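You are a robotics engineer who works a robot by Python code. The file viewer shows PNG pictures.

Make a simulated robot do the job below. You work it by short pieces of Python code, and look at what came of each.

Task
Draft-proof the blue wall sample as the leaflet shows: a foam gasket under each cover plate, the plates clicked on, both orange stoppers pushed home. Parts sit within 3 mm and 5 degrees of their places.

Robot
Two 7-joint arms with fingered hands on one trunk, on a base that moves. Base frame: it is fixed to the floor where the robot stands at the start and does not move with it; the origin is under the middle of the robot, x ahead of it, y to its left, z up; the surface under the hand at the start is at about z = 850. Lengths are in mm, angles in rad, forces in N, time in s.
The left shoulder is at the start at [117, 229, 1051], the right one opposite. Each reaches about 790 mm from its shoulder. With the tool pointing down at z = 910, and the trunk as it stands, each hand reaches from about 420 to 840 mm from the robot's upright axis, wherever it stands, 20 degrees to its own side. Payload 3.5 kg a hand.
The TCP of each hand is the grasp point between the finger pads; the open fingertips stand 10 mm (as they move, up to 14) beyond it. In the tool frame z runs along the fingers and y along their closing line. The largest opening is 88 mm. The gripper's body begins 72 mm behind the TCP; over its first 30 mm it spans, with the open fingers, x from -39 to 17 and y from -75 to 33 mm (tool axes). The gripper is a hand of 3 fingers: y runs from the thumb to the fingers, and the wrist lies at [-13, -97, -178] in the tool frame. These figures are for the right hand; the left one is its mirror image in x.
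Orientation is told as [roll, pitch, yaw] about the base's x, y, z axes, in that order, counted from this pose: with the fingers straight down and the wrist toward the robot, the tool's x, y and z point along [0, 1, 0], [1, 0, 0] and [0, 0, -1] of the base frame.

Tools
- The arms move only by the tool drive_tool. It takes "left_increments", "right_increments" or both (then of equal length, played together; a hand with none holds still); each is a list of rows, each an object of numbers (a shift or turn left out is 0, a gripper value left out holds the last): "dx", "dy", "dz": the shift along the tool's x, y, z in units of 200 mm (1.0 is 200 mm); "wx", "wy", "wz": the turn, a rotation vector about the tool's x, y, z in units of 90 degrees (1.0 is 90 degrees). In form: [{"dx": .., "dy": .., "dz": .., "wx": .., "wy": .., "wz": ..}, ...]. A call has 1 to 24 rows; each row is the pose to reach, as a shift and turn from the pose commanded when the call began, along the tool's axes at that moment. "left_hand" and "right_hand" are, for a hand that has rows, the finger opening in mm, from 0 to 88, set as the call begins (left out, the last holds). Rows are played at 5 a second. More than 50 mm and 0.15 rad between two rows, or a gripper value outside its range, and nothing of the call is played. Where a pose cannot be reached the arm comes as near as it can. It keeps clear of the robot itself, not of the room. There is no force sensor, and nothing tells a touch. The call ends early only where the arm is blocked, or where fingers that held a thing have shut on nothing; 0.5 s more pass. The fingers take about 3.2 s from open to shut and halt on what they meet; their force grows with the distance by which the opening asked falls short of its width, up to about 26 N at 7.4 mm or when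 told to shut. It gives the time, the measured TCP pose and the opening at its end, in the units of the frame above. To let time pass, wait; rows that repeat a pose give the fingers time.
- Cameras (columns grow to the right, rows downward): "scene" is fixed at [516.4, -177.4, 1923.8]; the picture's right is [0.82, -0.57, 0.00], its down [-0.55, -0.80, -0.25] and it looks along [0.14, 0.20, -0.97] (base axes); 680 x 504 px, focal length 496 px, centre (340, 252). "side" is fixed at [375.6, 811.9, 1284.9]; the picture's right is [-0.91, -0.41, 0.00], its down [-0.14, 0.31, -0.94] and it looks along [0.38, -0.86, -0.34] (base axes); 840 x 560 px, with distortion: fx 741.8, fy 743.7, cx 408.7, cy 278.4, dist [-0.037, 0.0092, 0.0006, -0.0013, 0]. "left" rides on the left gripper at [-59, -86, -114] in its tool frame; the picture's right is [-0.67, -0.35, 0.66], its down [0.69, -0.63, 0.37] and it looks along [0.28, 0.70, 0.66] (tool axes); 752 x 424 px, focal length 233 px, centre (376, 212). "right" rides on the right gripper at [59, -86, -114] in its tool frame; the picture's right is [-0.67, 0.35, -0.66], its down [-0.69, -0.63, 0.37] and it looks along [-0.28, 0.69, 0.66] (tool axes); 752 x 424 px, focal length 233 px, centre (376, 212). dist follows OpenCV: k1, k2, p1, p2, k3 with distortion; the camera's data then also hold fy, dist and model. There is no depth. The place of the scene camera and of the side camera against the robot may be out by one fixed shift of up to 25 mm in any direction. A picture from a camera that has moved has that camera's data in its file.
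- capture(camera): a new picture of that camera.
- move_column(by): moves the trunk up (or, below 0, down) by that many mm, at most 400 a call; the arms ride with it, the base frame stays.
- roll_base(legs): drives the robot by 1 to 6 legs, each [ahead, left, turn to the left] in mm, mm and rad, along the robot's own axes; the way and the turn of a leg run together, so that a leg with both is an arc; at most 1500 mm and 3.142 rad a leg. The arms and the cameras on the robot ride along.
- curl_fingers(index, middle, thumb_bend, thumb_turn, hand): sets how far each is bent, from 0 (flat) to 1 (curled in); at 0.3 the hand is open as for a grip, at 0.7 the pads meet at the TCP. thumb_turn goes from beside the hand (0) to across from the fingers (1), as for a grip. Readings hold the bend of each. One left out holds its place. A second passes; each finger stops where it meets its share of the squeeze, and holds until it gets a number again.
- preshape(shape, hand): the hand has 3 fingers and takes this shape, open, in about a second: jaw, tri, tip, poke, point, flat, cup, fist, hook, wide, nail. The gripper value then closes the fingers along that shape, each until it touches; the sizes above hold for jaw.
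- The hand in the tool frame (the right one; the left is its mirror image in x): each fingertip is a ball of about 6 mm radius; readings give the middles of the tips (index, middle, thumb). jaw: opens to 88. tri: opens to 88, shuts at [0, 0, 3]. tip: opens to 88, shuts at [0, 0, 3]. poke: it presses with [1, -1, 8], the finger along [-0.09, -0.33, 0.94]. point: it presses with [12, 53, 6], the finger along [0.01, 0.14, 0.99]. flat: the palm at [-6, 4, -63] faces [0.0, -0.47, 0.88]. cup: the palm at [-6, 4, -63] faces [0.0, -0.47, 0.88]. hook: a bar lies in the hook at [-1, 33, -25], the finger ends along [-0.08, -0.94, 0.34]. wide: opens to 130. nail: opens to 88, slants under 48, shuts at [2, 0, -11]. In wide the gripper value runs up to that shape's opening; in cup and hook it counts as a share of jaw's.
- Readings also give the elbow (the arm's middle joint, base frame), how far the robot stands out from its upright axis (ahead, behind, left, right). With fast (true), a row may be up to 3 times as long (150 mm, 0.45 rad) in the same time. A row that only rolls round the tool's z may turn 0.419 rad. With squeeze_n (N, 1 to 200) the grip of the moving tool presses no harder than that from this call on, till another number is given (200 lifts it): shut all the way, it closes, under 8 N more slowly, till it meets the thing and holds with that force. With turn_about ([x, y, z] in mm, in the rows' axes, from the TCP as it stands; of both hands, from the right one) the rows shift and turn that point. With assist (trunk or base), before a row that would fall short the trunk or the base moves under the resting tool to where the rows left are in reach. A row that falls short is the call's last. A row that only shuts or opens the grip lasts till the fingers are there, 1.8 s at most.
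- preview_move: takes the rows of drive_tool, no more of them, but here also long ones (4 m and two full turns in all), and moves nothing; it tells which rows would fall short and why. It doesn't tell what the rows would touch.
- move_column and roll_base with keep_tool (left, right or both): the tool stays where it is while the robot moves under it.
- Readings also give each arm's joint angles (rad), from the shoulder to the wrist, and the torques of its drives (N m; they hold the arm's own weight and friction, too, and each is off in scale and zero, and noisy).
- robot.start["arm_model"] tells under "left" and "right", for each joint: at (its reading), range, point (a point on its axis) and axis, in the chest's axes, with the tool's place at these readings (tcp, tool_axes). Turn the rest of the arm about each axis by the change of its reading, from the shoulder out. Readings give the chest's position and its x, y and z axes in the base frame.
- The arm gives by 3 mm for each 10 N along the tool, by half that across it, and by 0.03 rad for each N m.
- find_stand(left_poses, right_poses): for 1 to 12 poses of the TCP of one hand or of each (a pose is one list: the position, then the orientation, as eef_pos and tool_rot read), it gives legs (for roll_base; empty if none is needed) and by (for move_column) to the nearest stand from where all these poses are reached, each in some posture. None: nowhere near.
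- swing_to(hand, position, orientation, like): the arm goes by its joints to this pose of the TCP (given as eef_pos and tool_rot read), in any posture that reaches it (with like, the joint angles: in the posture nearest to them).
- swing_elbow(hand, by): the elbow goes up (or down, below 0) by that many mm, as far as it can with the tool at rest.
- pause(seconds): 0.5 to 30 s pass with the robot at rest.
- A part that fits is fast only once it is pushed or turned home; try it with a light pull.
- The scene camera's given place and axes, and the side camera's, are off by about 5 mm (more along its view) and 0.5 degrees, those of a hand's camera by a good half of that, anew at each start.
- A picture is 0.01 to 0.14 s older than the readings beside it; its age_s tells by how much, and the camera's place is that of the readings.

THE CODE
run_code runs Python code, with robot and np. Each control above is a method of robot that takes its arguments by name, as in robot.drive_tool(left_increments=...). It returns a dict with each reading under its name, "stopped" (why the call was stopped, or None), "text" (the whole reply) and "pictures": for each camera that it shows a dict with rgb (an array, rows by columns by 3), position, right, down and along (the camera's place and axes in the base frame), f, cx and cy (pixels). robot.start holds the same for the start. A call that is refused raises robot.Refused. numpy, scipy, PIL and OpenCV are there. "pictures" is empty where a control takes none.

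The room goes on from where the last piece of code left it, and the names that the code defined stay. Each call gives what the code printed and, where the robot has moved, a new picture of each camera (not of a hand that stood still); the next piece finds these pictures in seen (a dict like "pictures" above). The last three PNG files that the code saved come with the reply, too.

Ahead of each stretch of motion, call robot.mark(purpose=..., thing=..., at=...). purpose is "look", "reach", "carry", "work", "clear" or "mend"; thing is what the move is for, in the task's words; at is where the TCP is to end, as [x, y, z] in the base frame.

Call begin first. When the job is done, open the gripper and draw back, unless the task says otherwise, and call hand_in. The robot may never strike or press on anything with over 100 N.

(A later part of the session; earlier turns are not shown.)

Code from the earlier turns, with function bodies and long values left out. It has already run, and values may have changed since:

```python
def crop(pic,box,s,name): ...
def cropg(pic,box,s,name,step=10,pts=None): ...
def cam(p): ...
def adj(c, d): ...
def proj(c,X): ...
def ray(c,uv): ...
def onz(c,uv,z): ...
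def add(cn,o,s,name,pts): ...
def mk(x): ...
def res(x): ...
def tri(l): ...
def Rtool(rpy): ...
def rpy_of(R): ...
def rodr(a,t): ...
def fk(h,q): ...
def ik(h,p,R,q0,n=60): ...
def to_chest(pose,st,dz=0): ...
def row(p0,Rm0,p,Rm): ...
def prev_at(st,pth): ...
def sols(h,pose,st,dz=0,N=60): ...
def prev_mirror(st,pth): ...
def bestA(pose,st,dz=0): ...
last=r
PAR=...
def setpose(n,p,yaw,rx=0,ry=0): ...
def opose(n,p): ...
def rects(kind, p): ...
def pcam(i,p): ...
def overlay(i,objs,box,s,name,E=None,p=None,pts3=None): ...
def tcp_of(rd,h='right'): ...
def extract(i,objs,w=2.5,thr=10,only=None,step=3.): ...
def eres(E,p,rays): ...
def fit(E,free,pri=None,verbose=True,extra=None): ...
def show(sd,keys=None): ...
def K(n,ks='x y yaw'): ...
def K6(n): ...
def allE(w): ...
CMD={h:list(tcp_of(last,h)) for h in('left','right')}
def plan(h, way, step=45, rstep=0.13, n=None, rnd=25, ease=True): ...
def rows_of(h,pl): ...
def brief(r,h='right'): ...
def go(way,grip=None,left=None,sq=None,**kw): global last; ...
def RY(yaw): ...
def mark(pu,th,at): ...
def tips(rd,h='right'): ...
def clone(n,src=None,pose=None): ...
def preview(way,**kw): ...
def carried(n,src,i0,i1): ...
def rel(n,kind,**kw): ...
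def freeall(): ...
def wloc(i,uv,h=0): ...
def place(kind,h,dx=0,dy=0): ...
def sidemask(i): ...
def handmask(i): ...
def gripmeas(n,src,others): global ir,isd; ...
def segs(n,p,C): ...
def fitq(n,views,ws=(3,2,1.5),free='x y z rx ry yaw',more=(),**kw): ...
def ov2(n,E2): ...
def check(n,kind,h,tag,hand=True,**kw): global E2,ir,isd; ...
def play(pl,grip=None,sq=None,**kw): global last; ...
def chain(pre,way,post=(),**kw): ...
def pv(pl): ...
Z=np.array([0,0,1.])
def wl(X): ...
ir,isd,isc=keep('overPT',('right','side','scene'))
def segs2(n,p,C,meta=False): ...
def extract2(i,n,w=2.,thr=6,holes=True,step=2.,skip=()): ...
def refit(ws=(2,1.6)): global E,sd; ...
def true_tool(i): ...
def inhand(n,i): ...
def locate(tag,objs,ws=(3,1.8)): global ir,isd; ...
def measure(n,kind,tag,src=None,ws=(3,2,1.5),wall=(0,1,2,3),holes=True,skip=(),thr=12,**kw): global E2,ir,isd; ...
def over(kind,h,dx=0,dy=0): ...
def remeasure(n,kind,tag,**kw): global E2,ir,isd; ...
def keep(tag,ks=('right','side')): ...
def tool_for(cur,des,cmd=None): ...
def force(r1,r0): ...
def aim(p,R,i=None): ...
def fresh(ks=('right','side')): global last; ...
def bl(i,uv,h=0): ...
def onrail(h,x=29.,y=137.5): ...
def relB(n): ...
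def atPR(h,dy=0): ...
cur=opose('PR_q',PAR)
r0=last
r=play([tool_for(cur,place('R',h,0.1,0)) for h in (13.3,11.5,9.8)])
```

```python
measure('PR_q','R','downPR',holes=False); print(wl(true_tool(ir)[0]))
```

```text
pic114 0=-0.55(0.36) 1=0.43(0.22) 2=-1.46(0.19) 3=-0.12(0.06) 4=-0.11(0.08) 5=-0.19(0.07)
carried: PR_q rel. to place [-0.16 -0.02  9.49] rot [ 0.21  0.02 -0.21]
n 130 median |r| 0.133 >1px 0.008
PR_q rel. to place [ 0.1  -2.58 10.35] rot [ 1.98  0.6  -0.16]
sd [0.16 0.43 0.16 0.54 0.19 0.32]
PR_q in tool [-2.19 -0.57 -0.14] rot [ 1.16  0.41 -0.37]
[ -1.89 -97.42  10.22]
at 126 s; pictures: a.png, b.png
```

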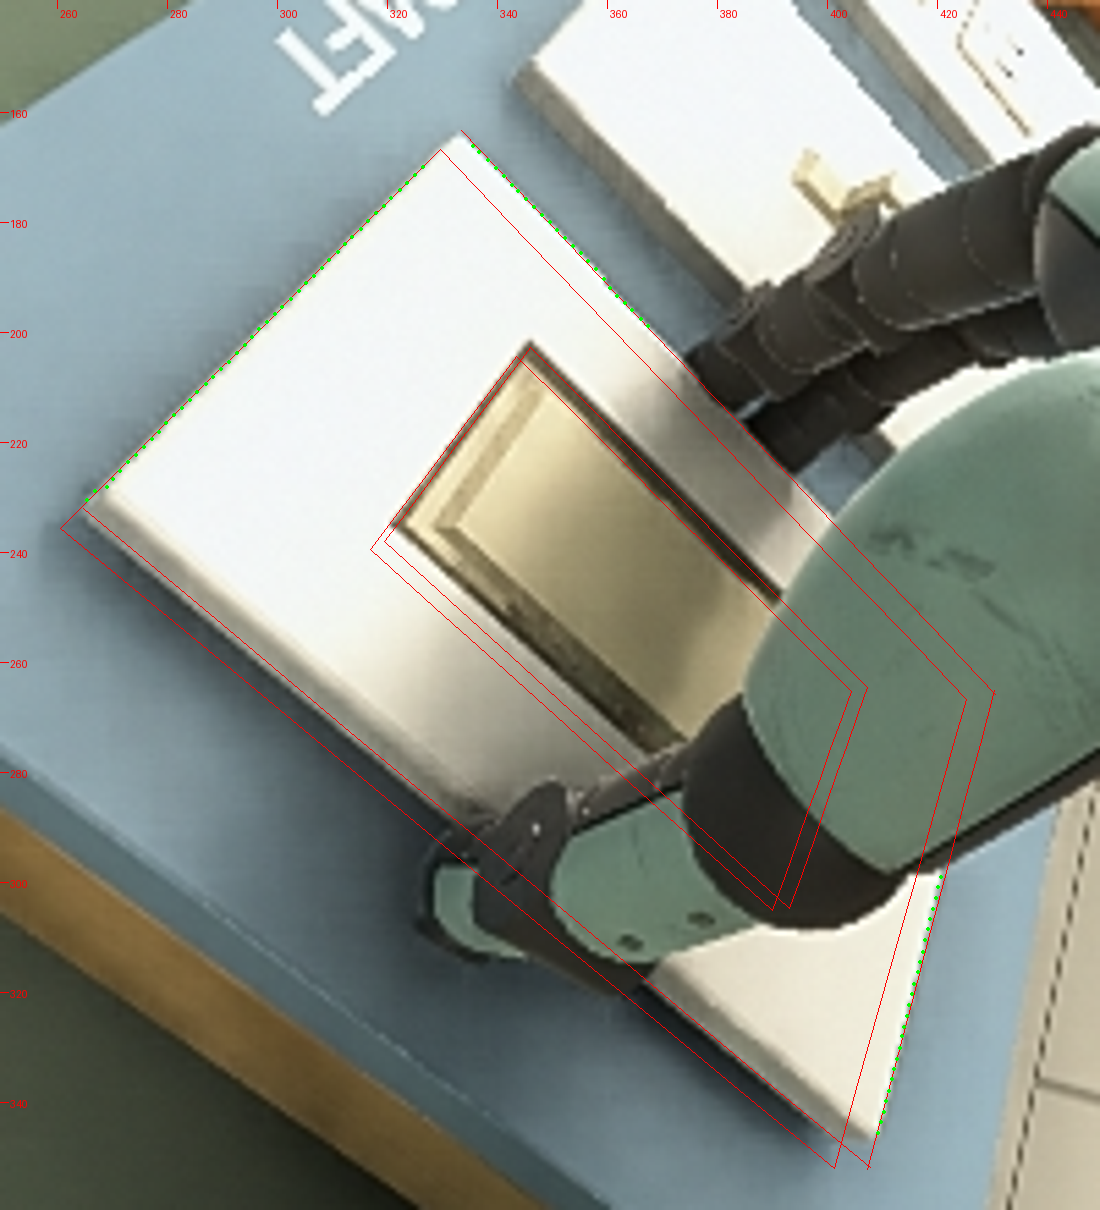

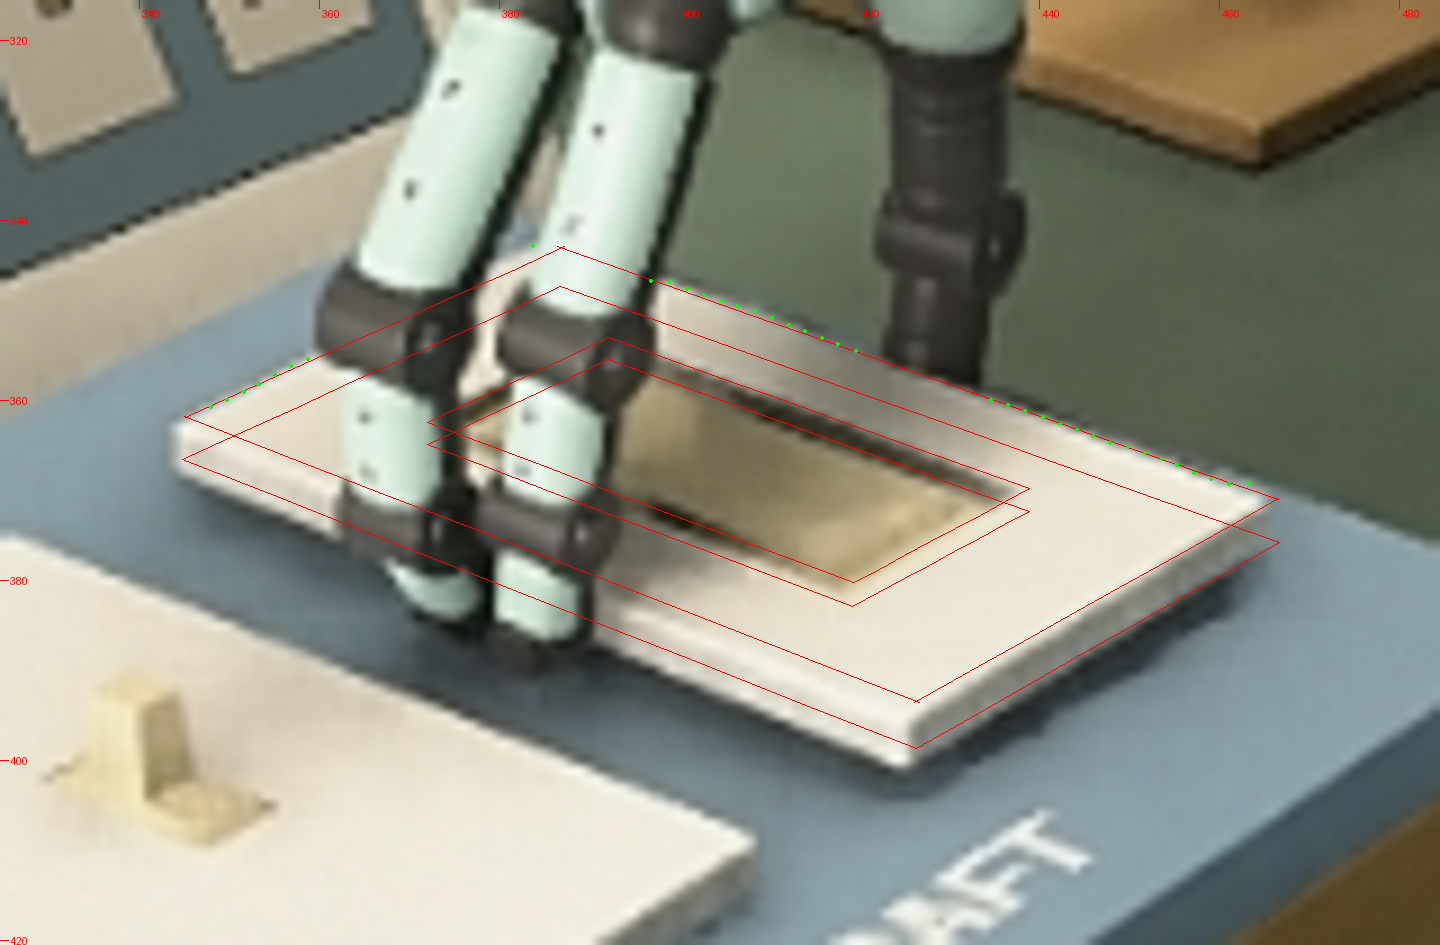

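```python
mark('work','rocker cover plate',over('R',10.5,-1)[0])
p,R=CMD['right']
play([(p+Z*1.0,R)],grip=79)
play([over('R',17,-1.3,-1),over('R',23,-1,0)])
```

```text
t 126.7 stopped None pos [660.8 162.2 909.4] rpy [ 0.06 -0.57 74.48] err [-0.75 -0.03  0.01] [-0.38 -0.25  0.13] w 68.7 tips [[5.1, 43.1, 3.7], [-8.4, 42.4, 2.6], [1.6, -38.7, 2.5]] 
   q [1.464, 1.045, -0.813, 2.135, 1.84, -1.443, 0.742] tau [11.9, 4.67, 6.16, -0.26, -0.09, 0.28, 0.04] elbow [626.7, -210.7, 1007.4] chest [241.7, 126.2, 1030.0]
t 127.7 stopped None pos [662.4 164.6 919.7] rpy [ 0.06 -0.52 73.97] err [-0.48  0.66 -1.15] [ 0.19 -0.23  0.03] w 78.3 tips [[5.0, 45.2, 2.9], [-9.7, 44.8, 3.1], [0.5, -45.7, 1.7]] 
   q [1.501, 1.045, -0.813, 2.121, 1.869, -1.459, 0.761] tau [11.61, 3.69, 5.83, -0.43, -0.12, 0.23, 0.01] elbow [632.0, -211.6, 1020.8] chest [241.5, 126.3, 1030.1]
at 128 s; pictures: scene, right, side
```

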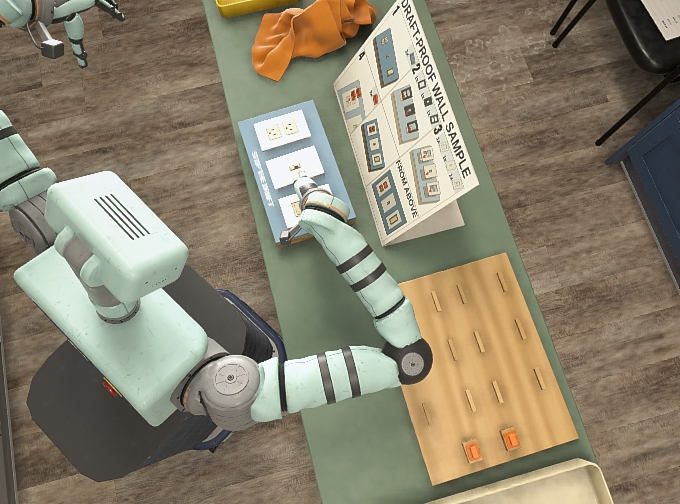

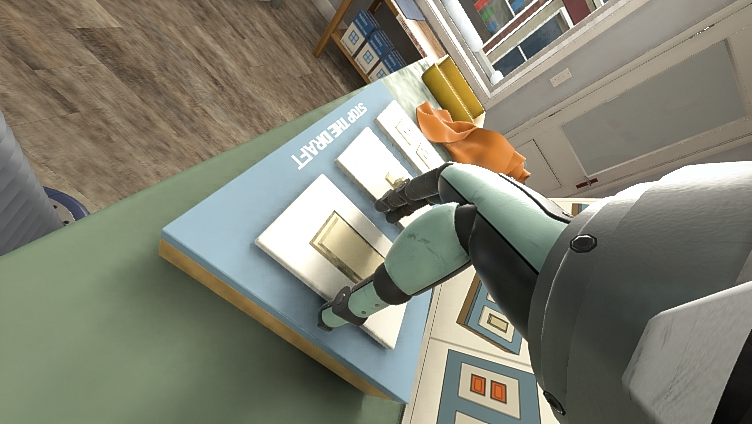

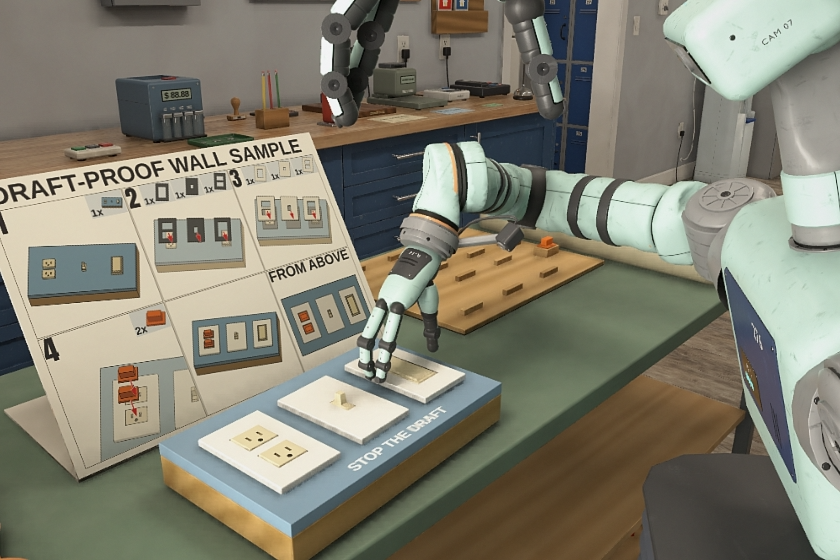

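```python
clone('PR_qp',pose=place('R',8.4,0,0)); remeasure('PR_qp','R','relPR'); print(wl(true_tool(ir)[0]))
```

```text
n 156 median |r| 0.038 >1px 0.0
PR_qp rel. to place [-0.18 -0.08  8.5 ] rot [ 0.21  0.07 -0.31]
PR_qp in tool [-1.7   0.1  13.71] rot [-0.29  0.09 -0.06]
[ -1.69 -95.69  22.21]
at 128 s; pictures: a.png, b.png
```

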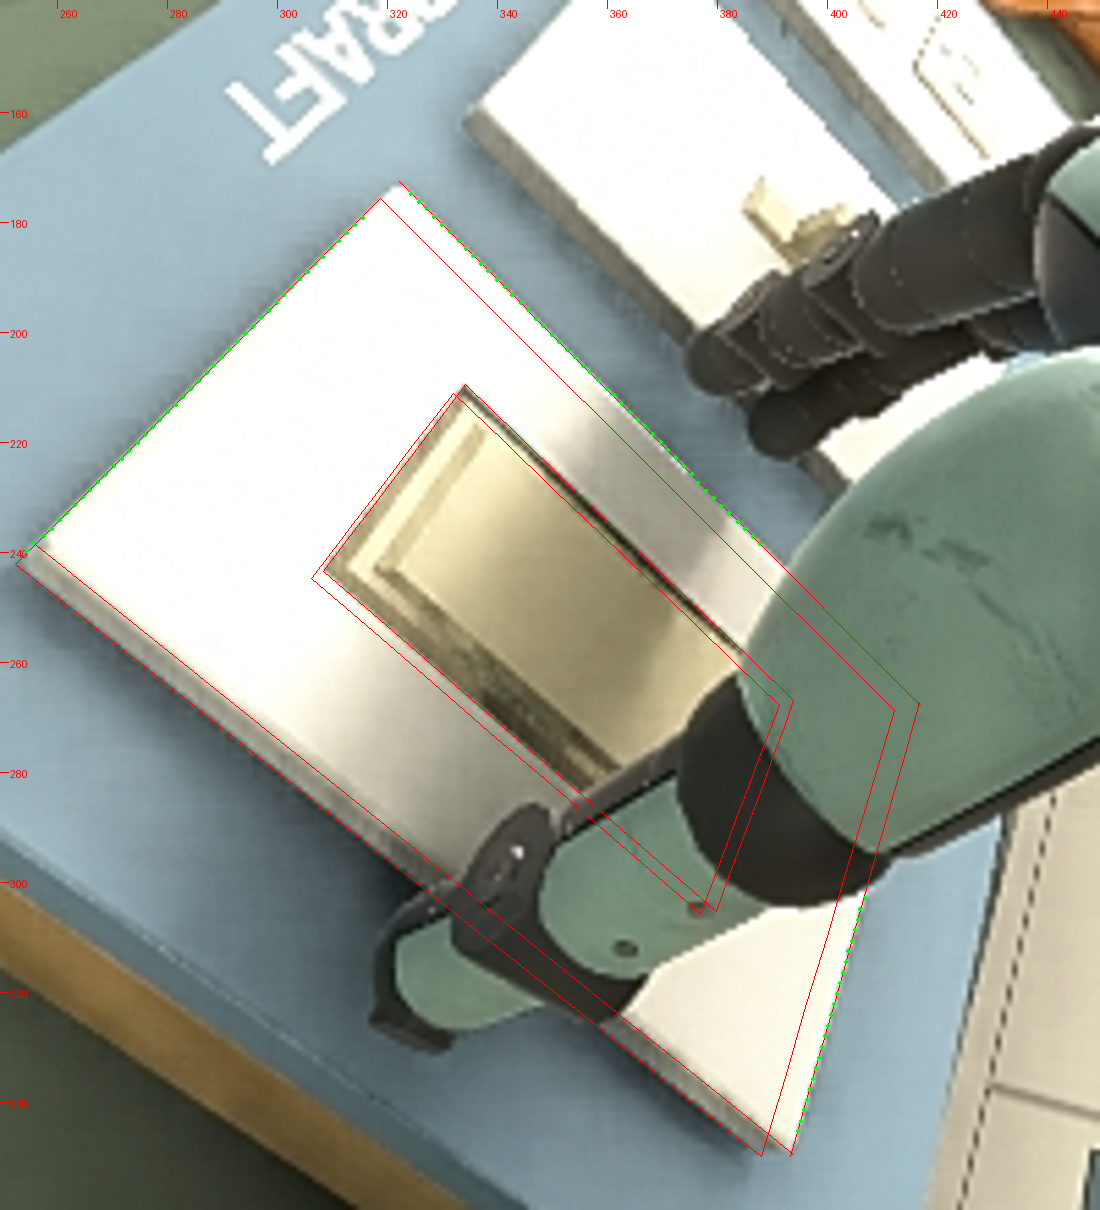

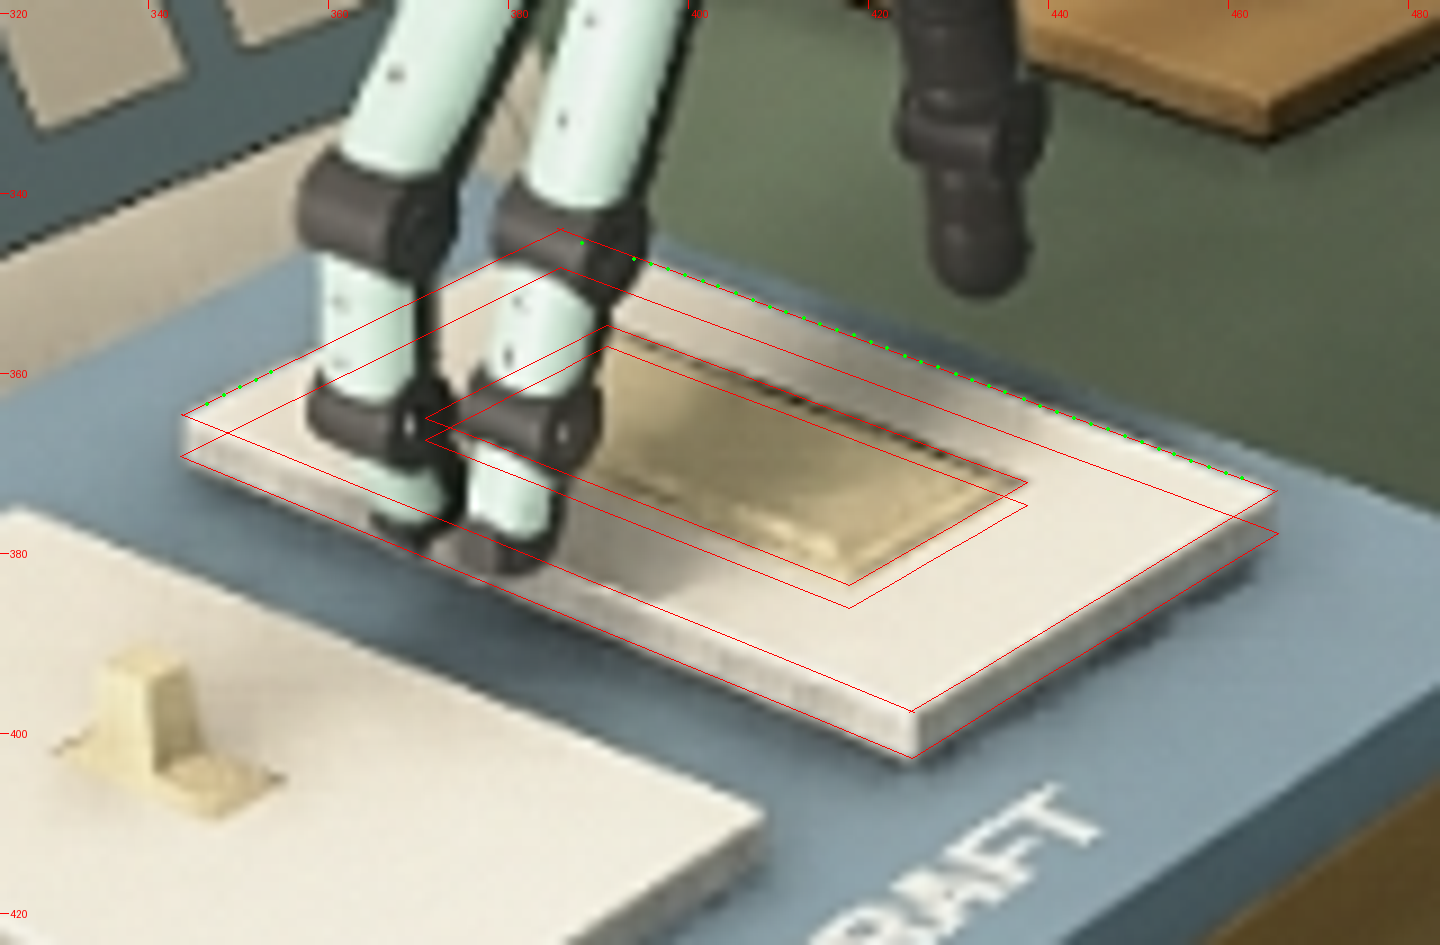

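```python
IFREE=ir
mark('work','rocker cover plate',over('R',10.5,-1)[0])
r0=play([over('R',22,-1.3)],grip=44,sq=200)
r=play([over('R',h,-1.3) for h in (19,16,13,10.8)]); force(r,r0)
```

```text
t 128.3 stopped None pos [662.8 164.3 920.9] rpy [-0.23  0.06 74.43] err [-0.73  0.22  0.26] [ 0.04 -0.52  0.23] w 54.0 tips [[4.9, 32.6, 3.9], [-8.9, 32.8, 4.1], [-0.4, -32.7, 2.9]] 
   q [1.508, 1.042, -0.82, 2.11, 1.881, -1.47, 0.75] tau [11.95, 4.5, 5.75, 0.06, -0.11, 0.19, 0.04] elbow [629.5, -207.3, 1020.0] chest [241.7, 126.3, 1030.0]
t 129.7 stopped None pos [662.5 164.2 914.1] rpy [-0.06 -0.17 74.26] err [-1.03  0.12  4.66] [ 0.3  -0.41  0.06] w 43.4 tips [[5.8, 27.1, 3.3], [-8.5, 27.7, 3.1], [1.4, -28.7, 1.3]] 
   q [1.491, 1.037, -0.824, 2.11, 1.857, -1.457, 0.747] tau [6.89, 3.18, 0.47, 0.28, 0.28, -0.71, -0.09] elbow [627.0, -207.6, 1013.4] chest [238.9, 124.4, 1030.2]
force on hand [ 0.34 -1.39 14.35]
at 130 s; pictures: scene, right, side
```

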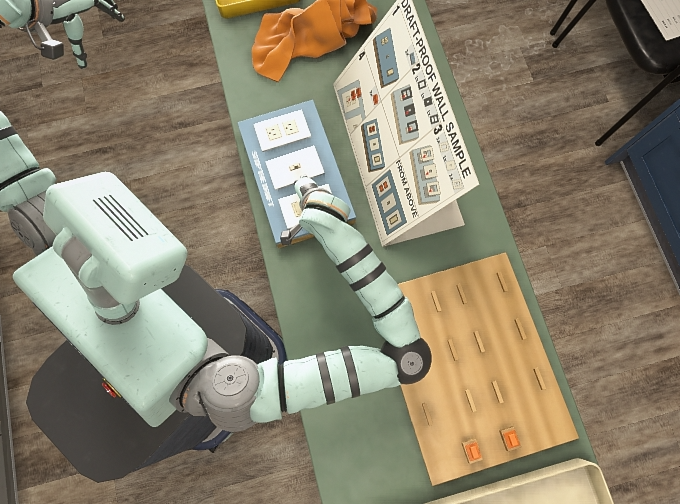

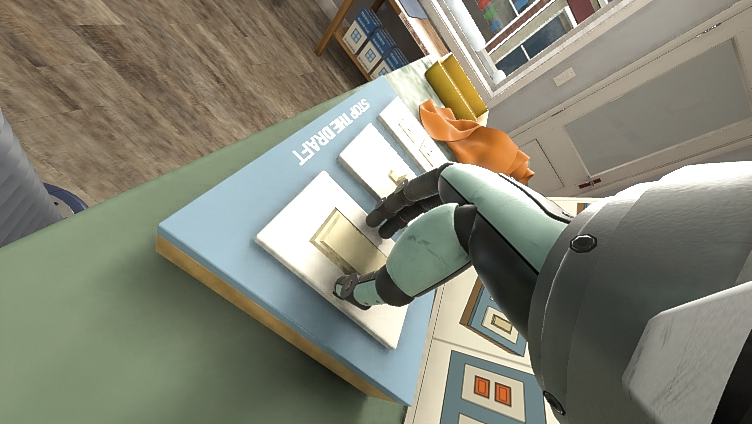

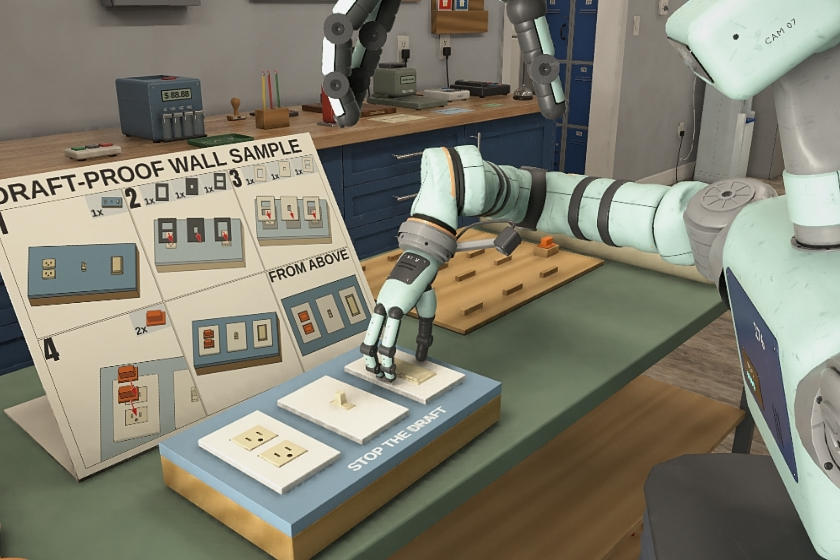

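```python
clone('PR_qp',pose=place('R',7.4,0,0)); remeasure('PR_qp','R','prsPR'); print(wl(true_tool(ir)[0]))
```

```text
n 134 median |r| 0.059 >1px 0.007
PR_qp rel. to place [-0.15  0.15  7.17] rot [ 0.08  0.07 -0.39]
PR_qp in tool [-0.47 -0.63 10.24] rot [-0.05  0.19 -0.33]
[ -0.44 -94.65  17.41]
at 130 s; pictures: a.png, b.png
```

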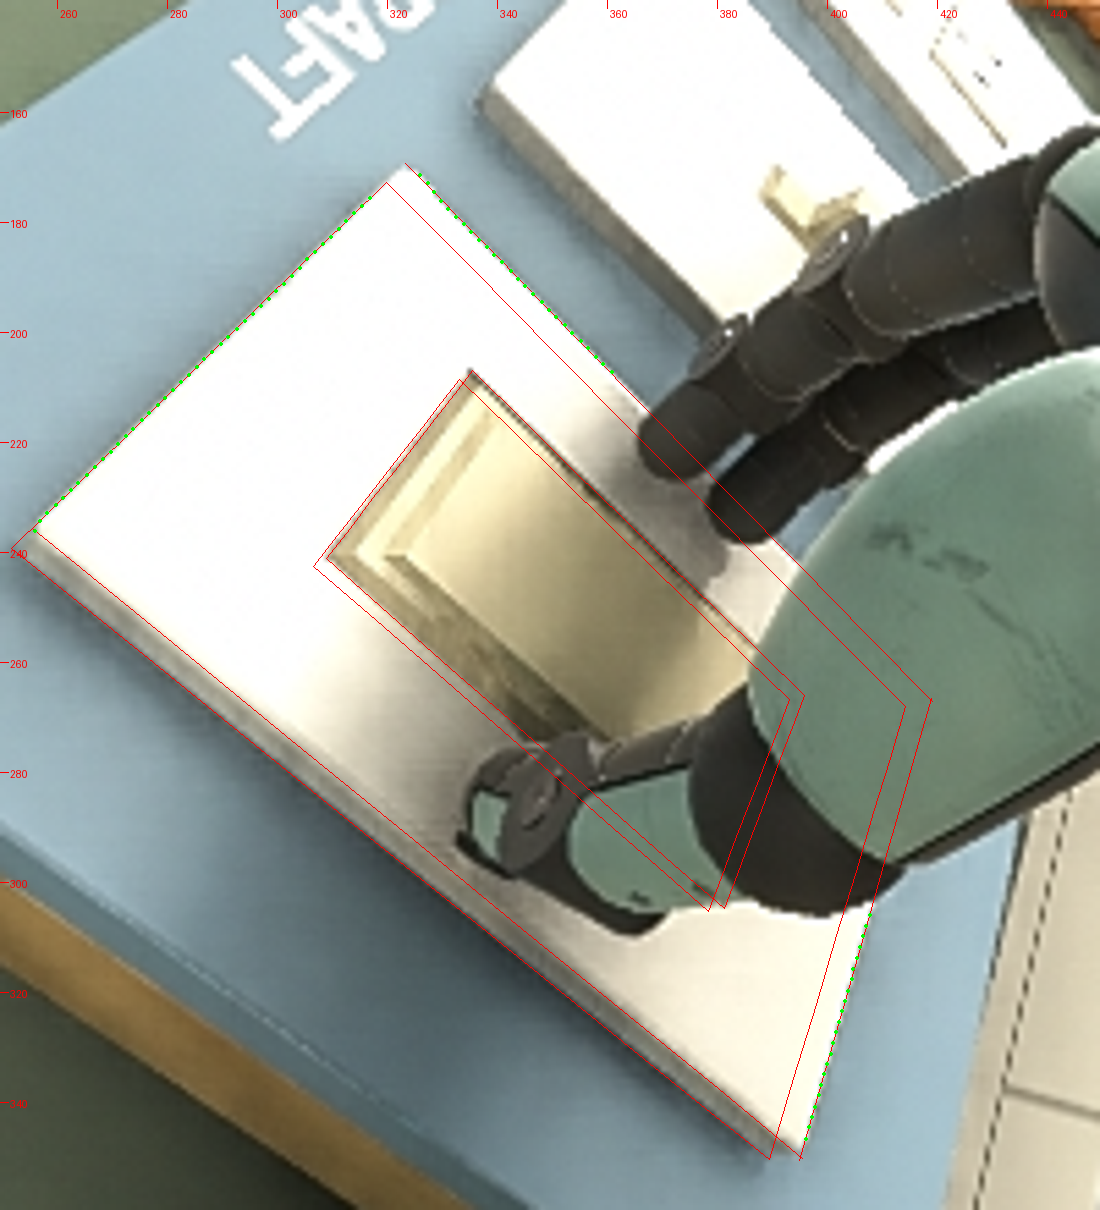

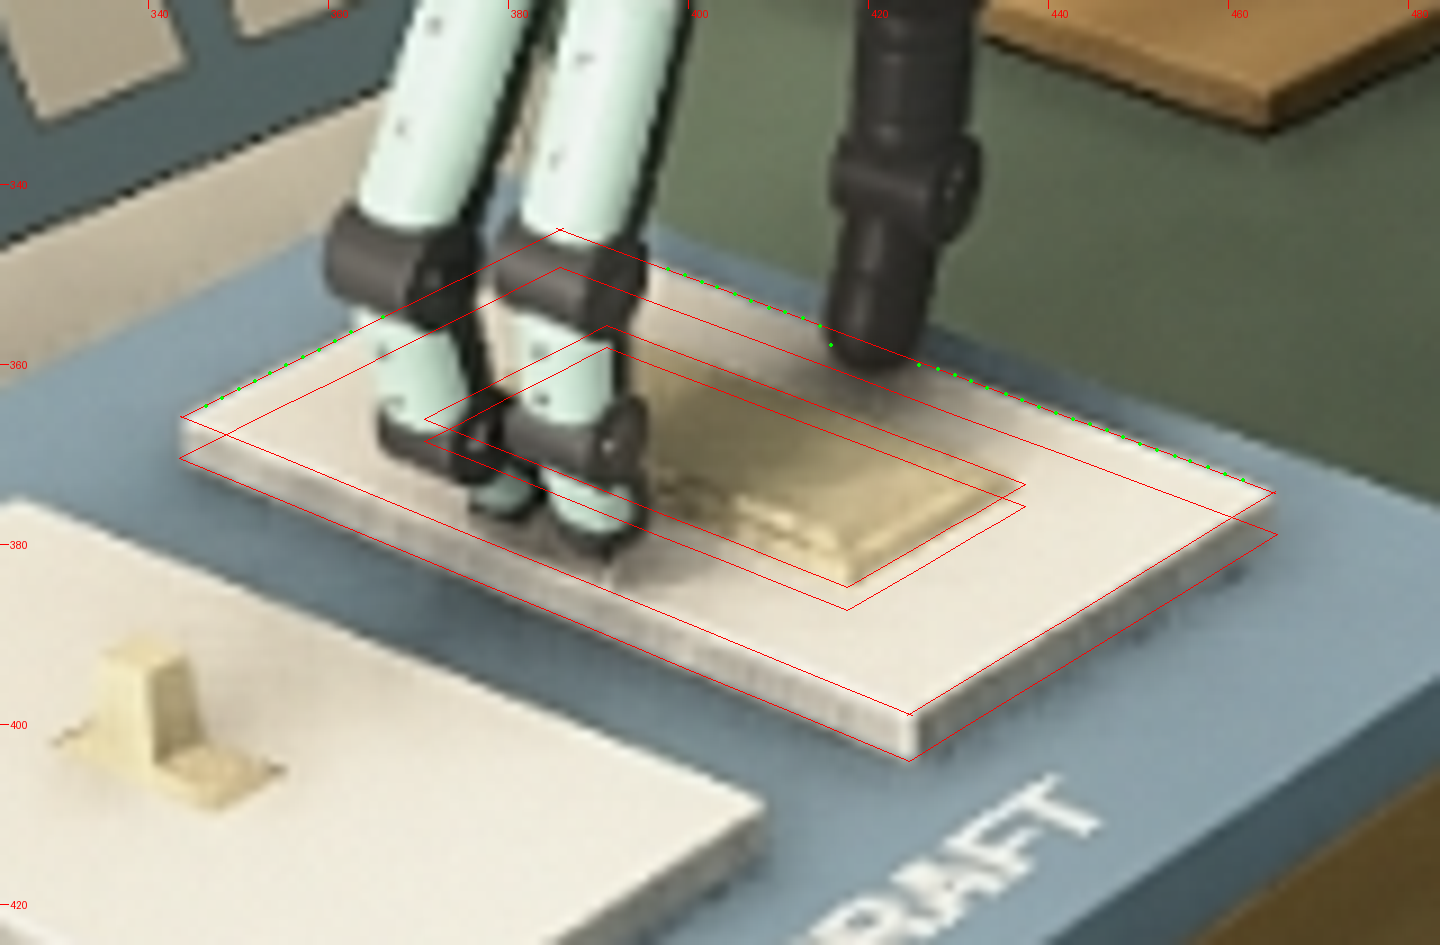

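```python
mark('work','rocker cover plate',over('R',12,-1.3)[0])
play([over('R',16,-1.5,-0.3),over('R',21,-1.5,-0.3)])
play([over('R',21.5,-1.5,-0.3)],grip=78)
r0=play([over('R',h,-1.5,-0.3) for h in (17,12.5,10.2)])
print(last['right_gripper_width']); fresh(); remeasure('PR_qp','R','prePullR'); tt=wl(true_tool(ir)[0]); print(tt)
if abs(tt[1]+95.3)<2 and 9.5<tt[2]<12:
    p,R=CMD['right']; lo=(p-Z*min(1.5,tt[2]-9.8),R)
    r1=play([lo,lo],grip=63,sq=6); force(r1,r0)
    r2=play([(lo[0]+Z*1.3,lo[1]),(lo[0]+Z*2.6,lo[1])]); force(r2,r1); force(r2,r0)
```

```text
t 130.6 stopped None pos [663.  162.2 919.4] rpy [ 0.06  0.11 74.37] err [-0.26 -1.64 -0.24] [ 0.06 -0.22  0.17] w 45.0 tips [[5.5, 29.0, 3.5], [-8.5, 27.7, 3.1], [-0.6, -28.4, 1.9]] 
   q [1.506, 1.045, -0.822, 2.114, 1.878, -1.466, 0.752] tau [11.75, 4.47, 5.86, -0.01, -0.12, 0.24, 0.06] elbow [628.2, -208.6, 1020.1] chest [241.1, 125.6, 1030.5]
t 131.4 stopped None pos [663.  162.5 919.9] rpy [ 0.06  0.11 74.37] err [-0.26 -1.34 -0.24] [ 0.06 -0.22  0.17] w 78.1 tips [[5.9, 44.3, 3.0], [-8.1, 45.3, 2.8], [-0.5, -46.2, 2.9]] 
   q [1.508, 1.044, -0.824, 2.112, 1.88, -1.466, 0.754] tau [11.39, 3.72, 5.84, -0.24, -0.13, 0.25, 0.05] elbow [629.7, -207.4, 1018.6] chest [241.3, 125.6, 1030.5]
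t 132.3 stopped None pos [663.5 163.9 908.2] rpy [ 0.06  0.11 74.37] err [ 0.24  0.06 -0.64] [ 0.06 -0.22  0.17] w 78.2 tips [[5.9, 44.3, 3.0], [-8.1, 45.3, 2.8], [-0.5, -46.2, 2.9]] 
   q [1.482, 1.037, -0.831, 2.115, 1.845, -1.452, 0.745] tau [11.43, 4.66, 5.94, -0.24, -0.13, 0.27, 0.04] elbow [630.7, -211.8, 1013.5] chest [241.3, 125.6, 1030.5]
78.2
n 137 median |r| 0.08 >1px 0.007
PR_qp rel. to place [-0.09  0.26  7.26] rot [ 0.06  0.2  -0.38]
PR_qp in tool [-0.39 -0.4   3.96] rot [ 0.26  0.2  -0.5 ]
[ -0.28 -94.73  11.21]
t 133.2 stopped None pos [662.8 164.7 907.3] rpy [ 0.06  0.   74.37] err [-0.46  0.86 -0.13] [ 0.17 -0.25  0.17] w 68.4 tips [[5.5, 38.8, 3.1], [-8.9, 39.2, 2.5], [-0.3, -40.4, 2.5]] 
   q [1.478, 1.035, -0.831, 2.119, 1.84, -1.449, 0.745] tau [10.42, 4.31, 5.24, 0.17, -0.18, 0.2, 0.05] elbow [630.5, -209.4, 1012.2] chest [241.0, 125.5, 1030.6]
force on hand [ 0.18 -0.63  2.44]
t 133.9 stopped None pos [663.9 164.  909. ] rpy [ 0.06  0.11 74.37] err [ 0.64  0.16 -1.03] [ 0.06 -0.22  0.17] w 69.2 tips [[4.4, 39.1, 3.8], [-8.5, 39.2, 3.1], [-0.1, -40.3, 3.0]] 
   q [1.484, 1.038, -0.831, 2.117, 1.847, -1.452, 0.745] tau [12.74, 4.71, 6.55, -0.67, -0.33, 0.15, 0.02] elbow [630.6, -211.1, 1011.3] chest [241.4, 125.7, 1030.5]
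force on hand [-1.18  0.48 -4.58]
force on hand [-1.01 -0.16 -2.14]
at 134 s; pictures: scene, right, side, a.png, b.png
```

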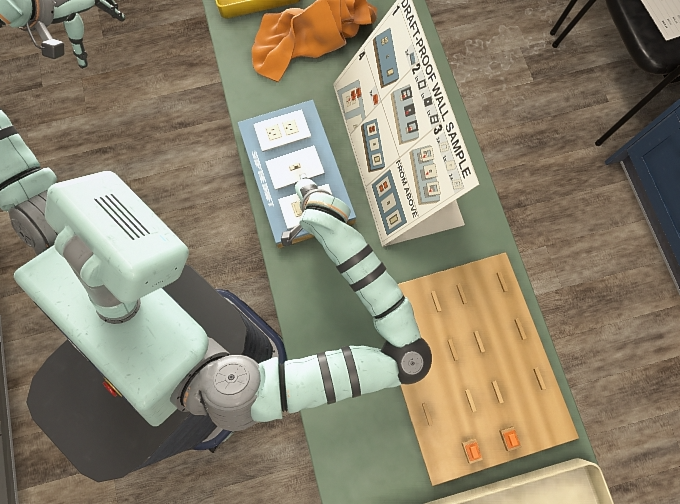

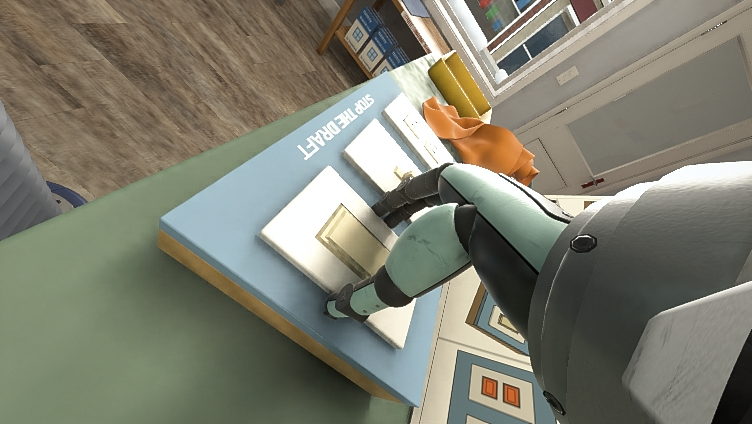

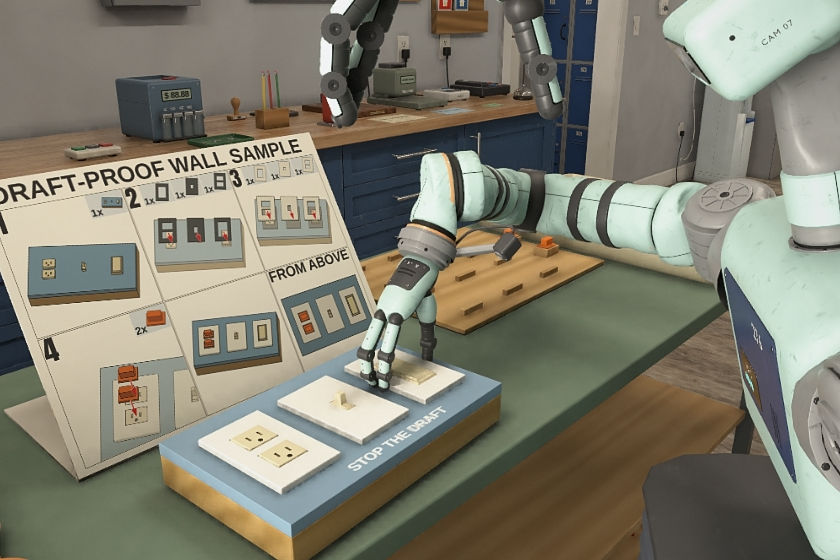

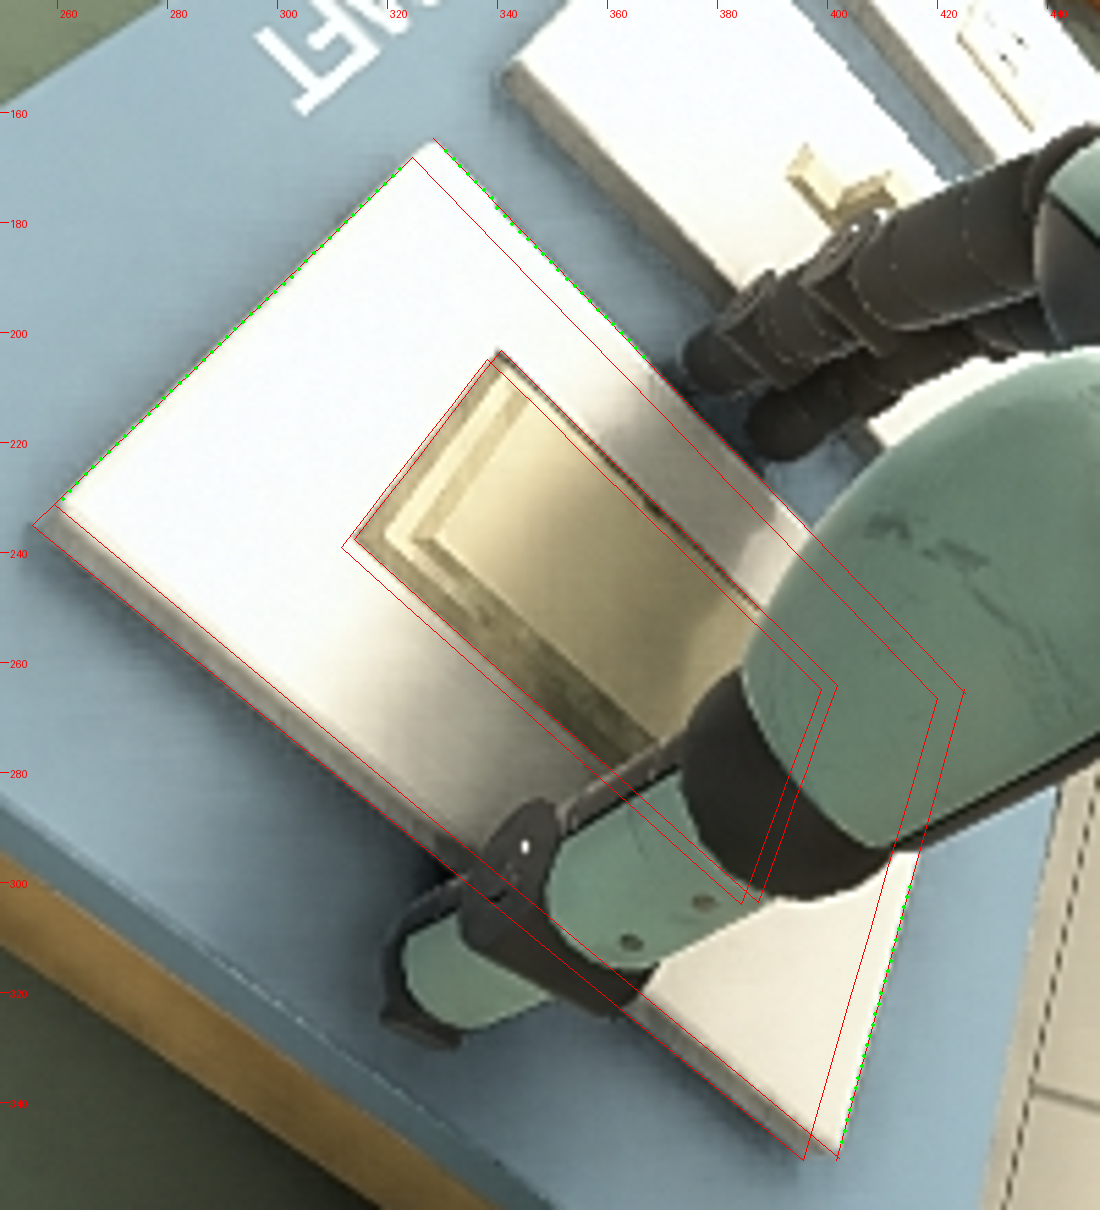

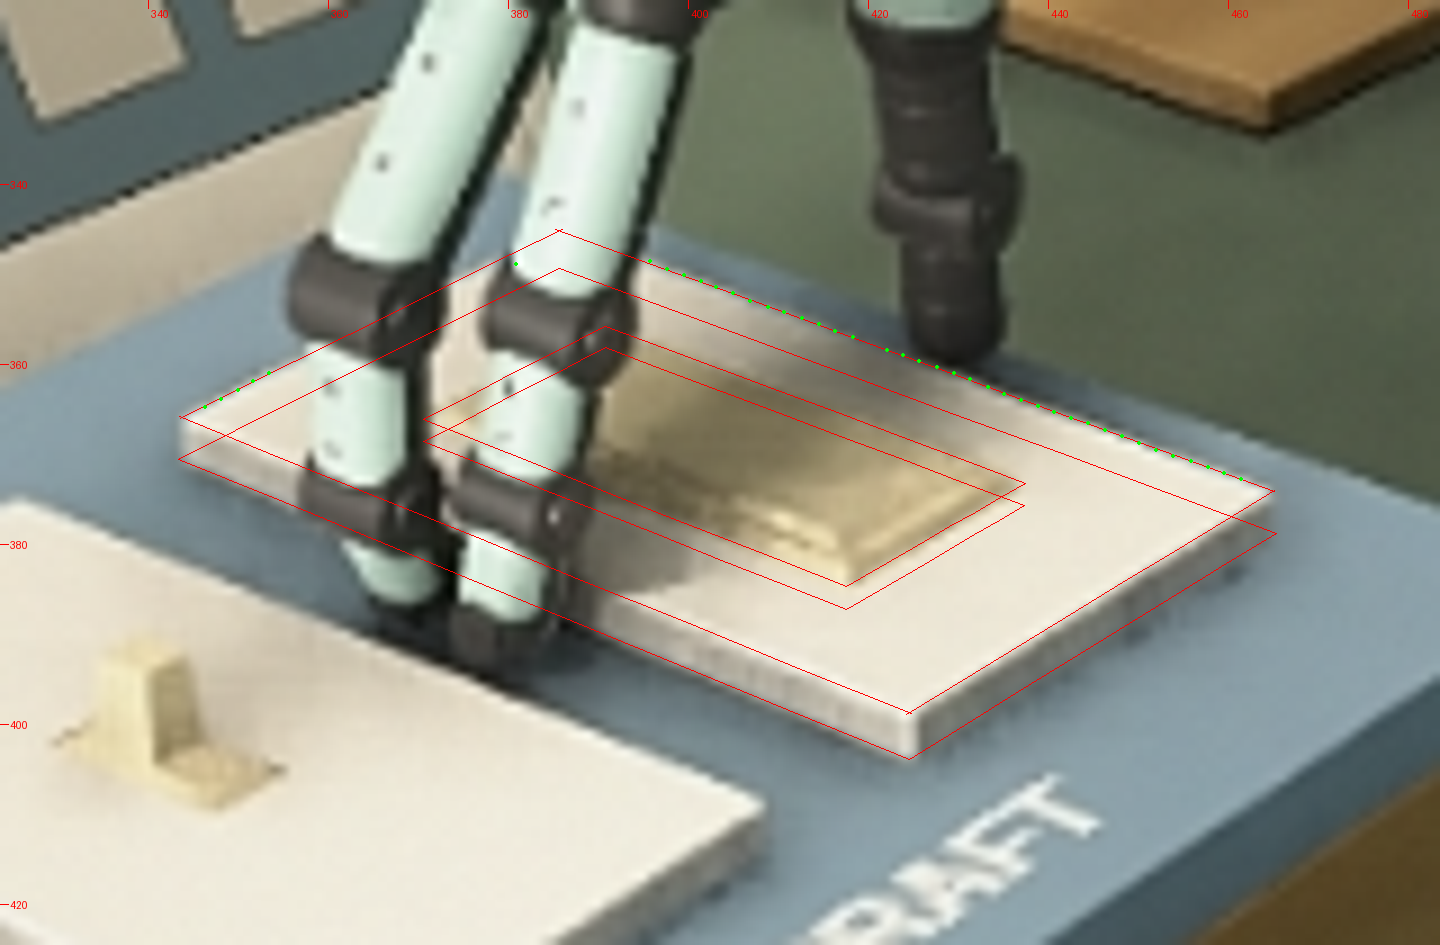

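```python
remeasure('PR_qp','R','pullR'); print(wl(true_tool(ir)[0]))
```

```text
n 132 median |r| 0.07 >1px 0.0
PR_qp rel. to place [-0.08  0.4   7.27] rot [-0.09  0.16 -0.41]
PR_qp in tool [-0.38  0.19  3.67] rot [ 0.09  0.1  -0.5 ]
[ -0.25 -95.17  10.94]
at 134 s; pictures: a.png, b.png
```

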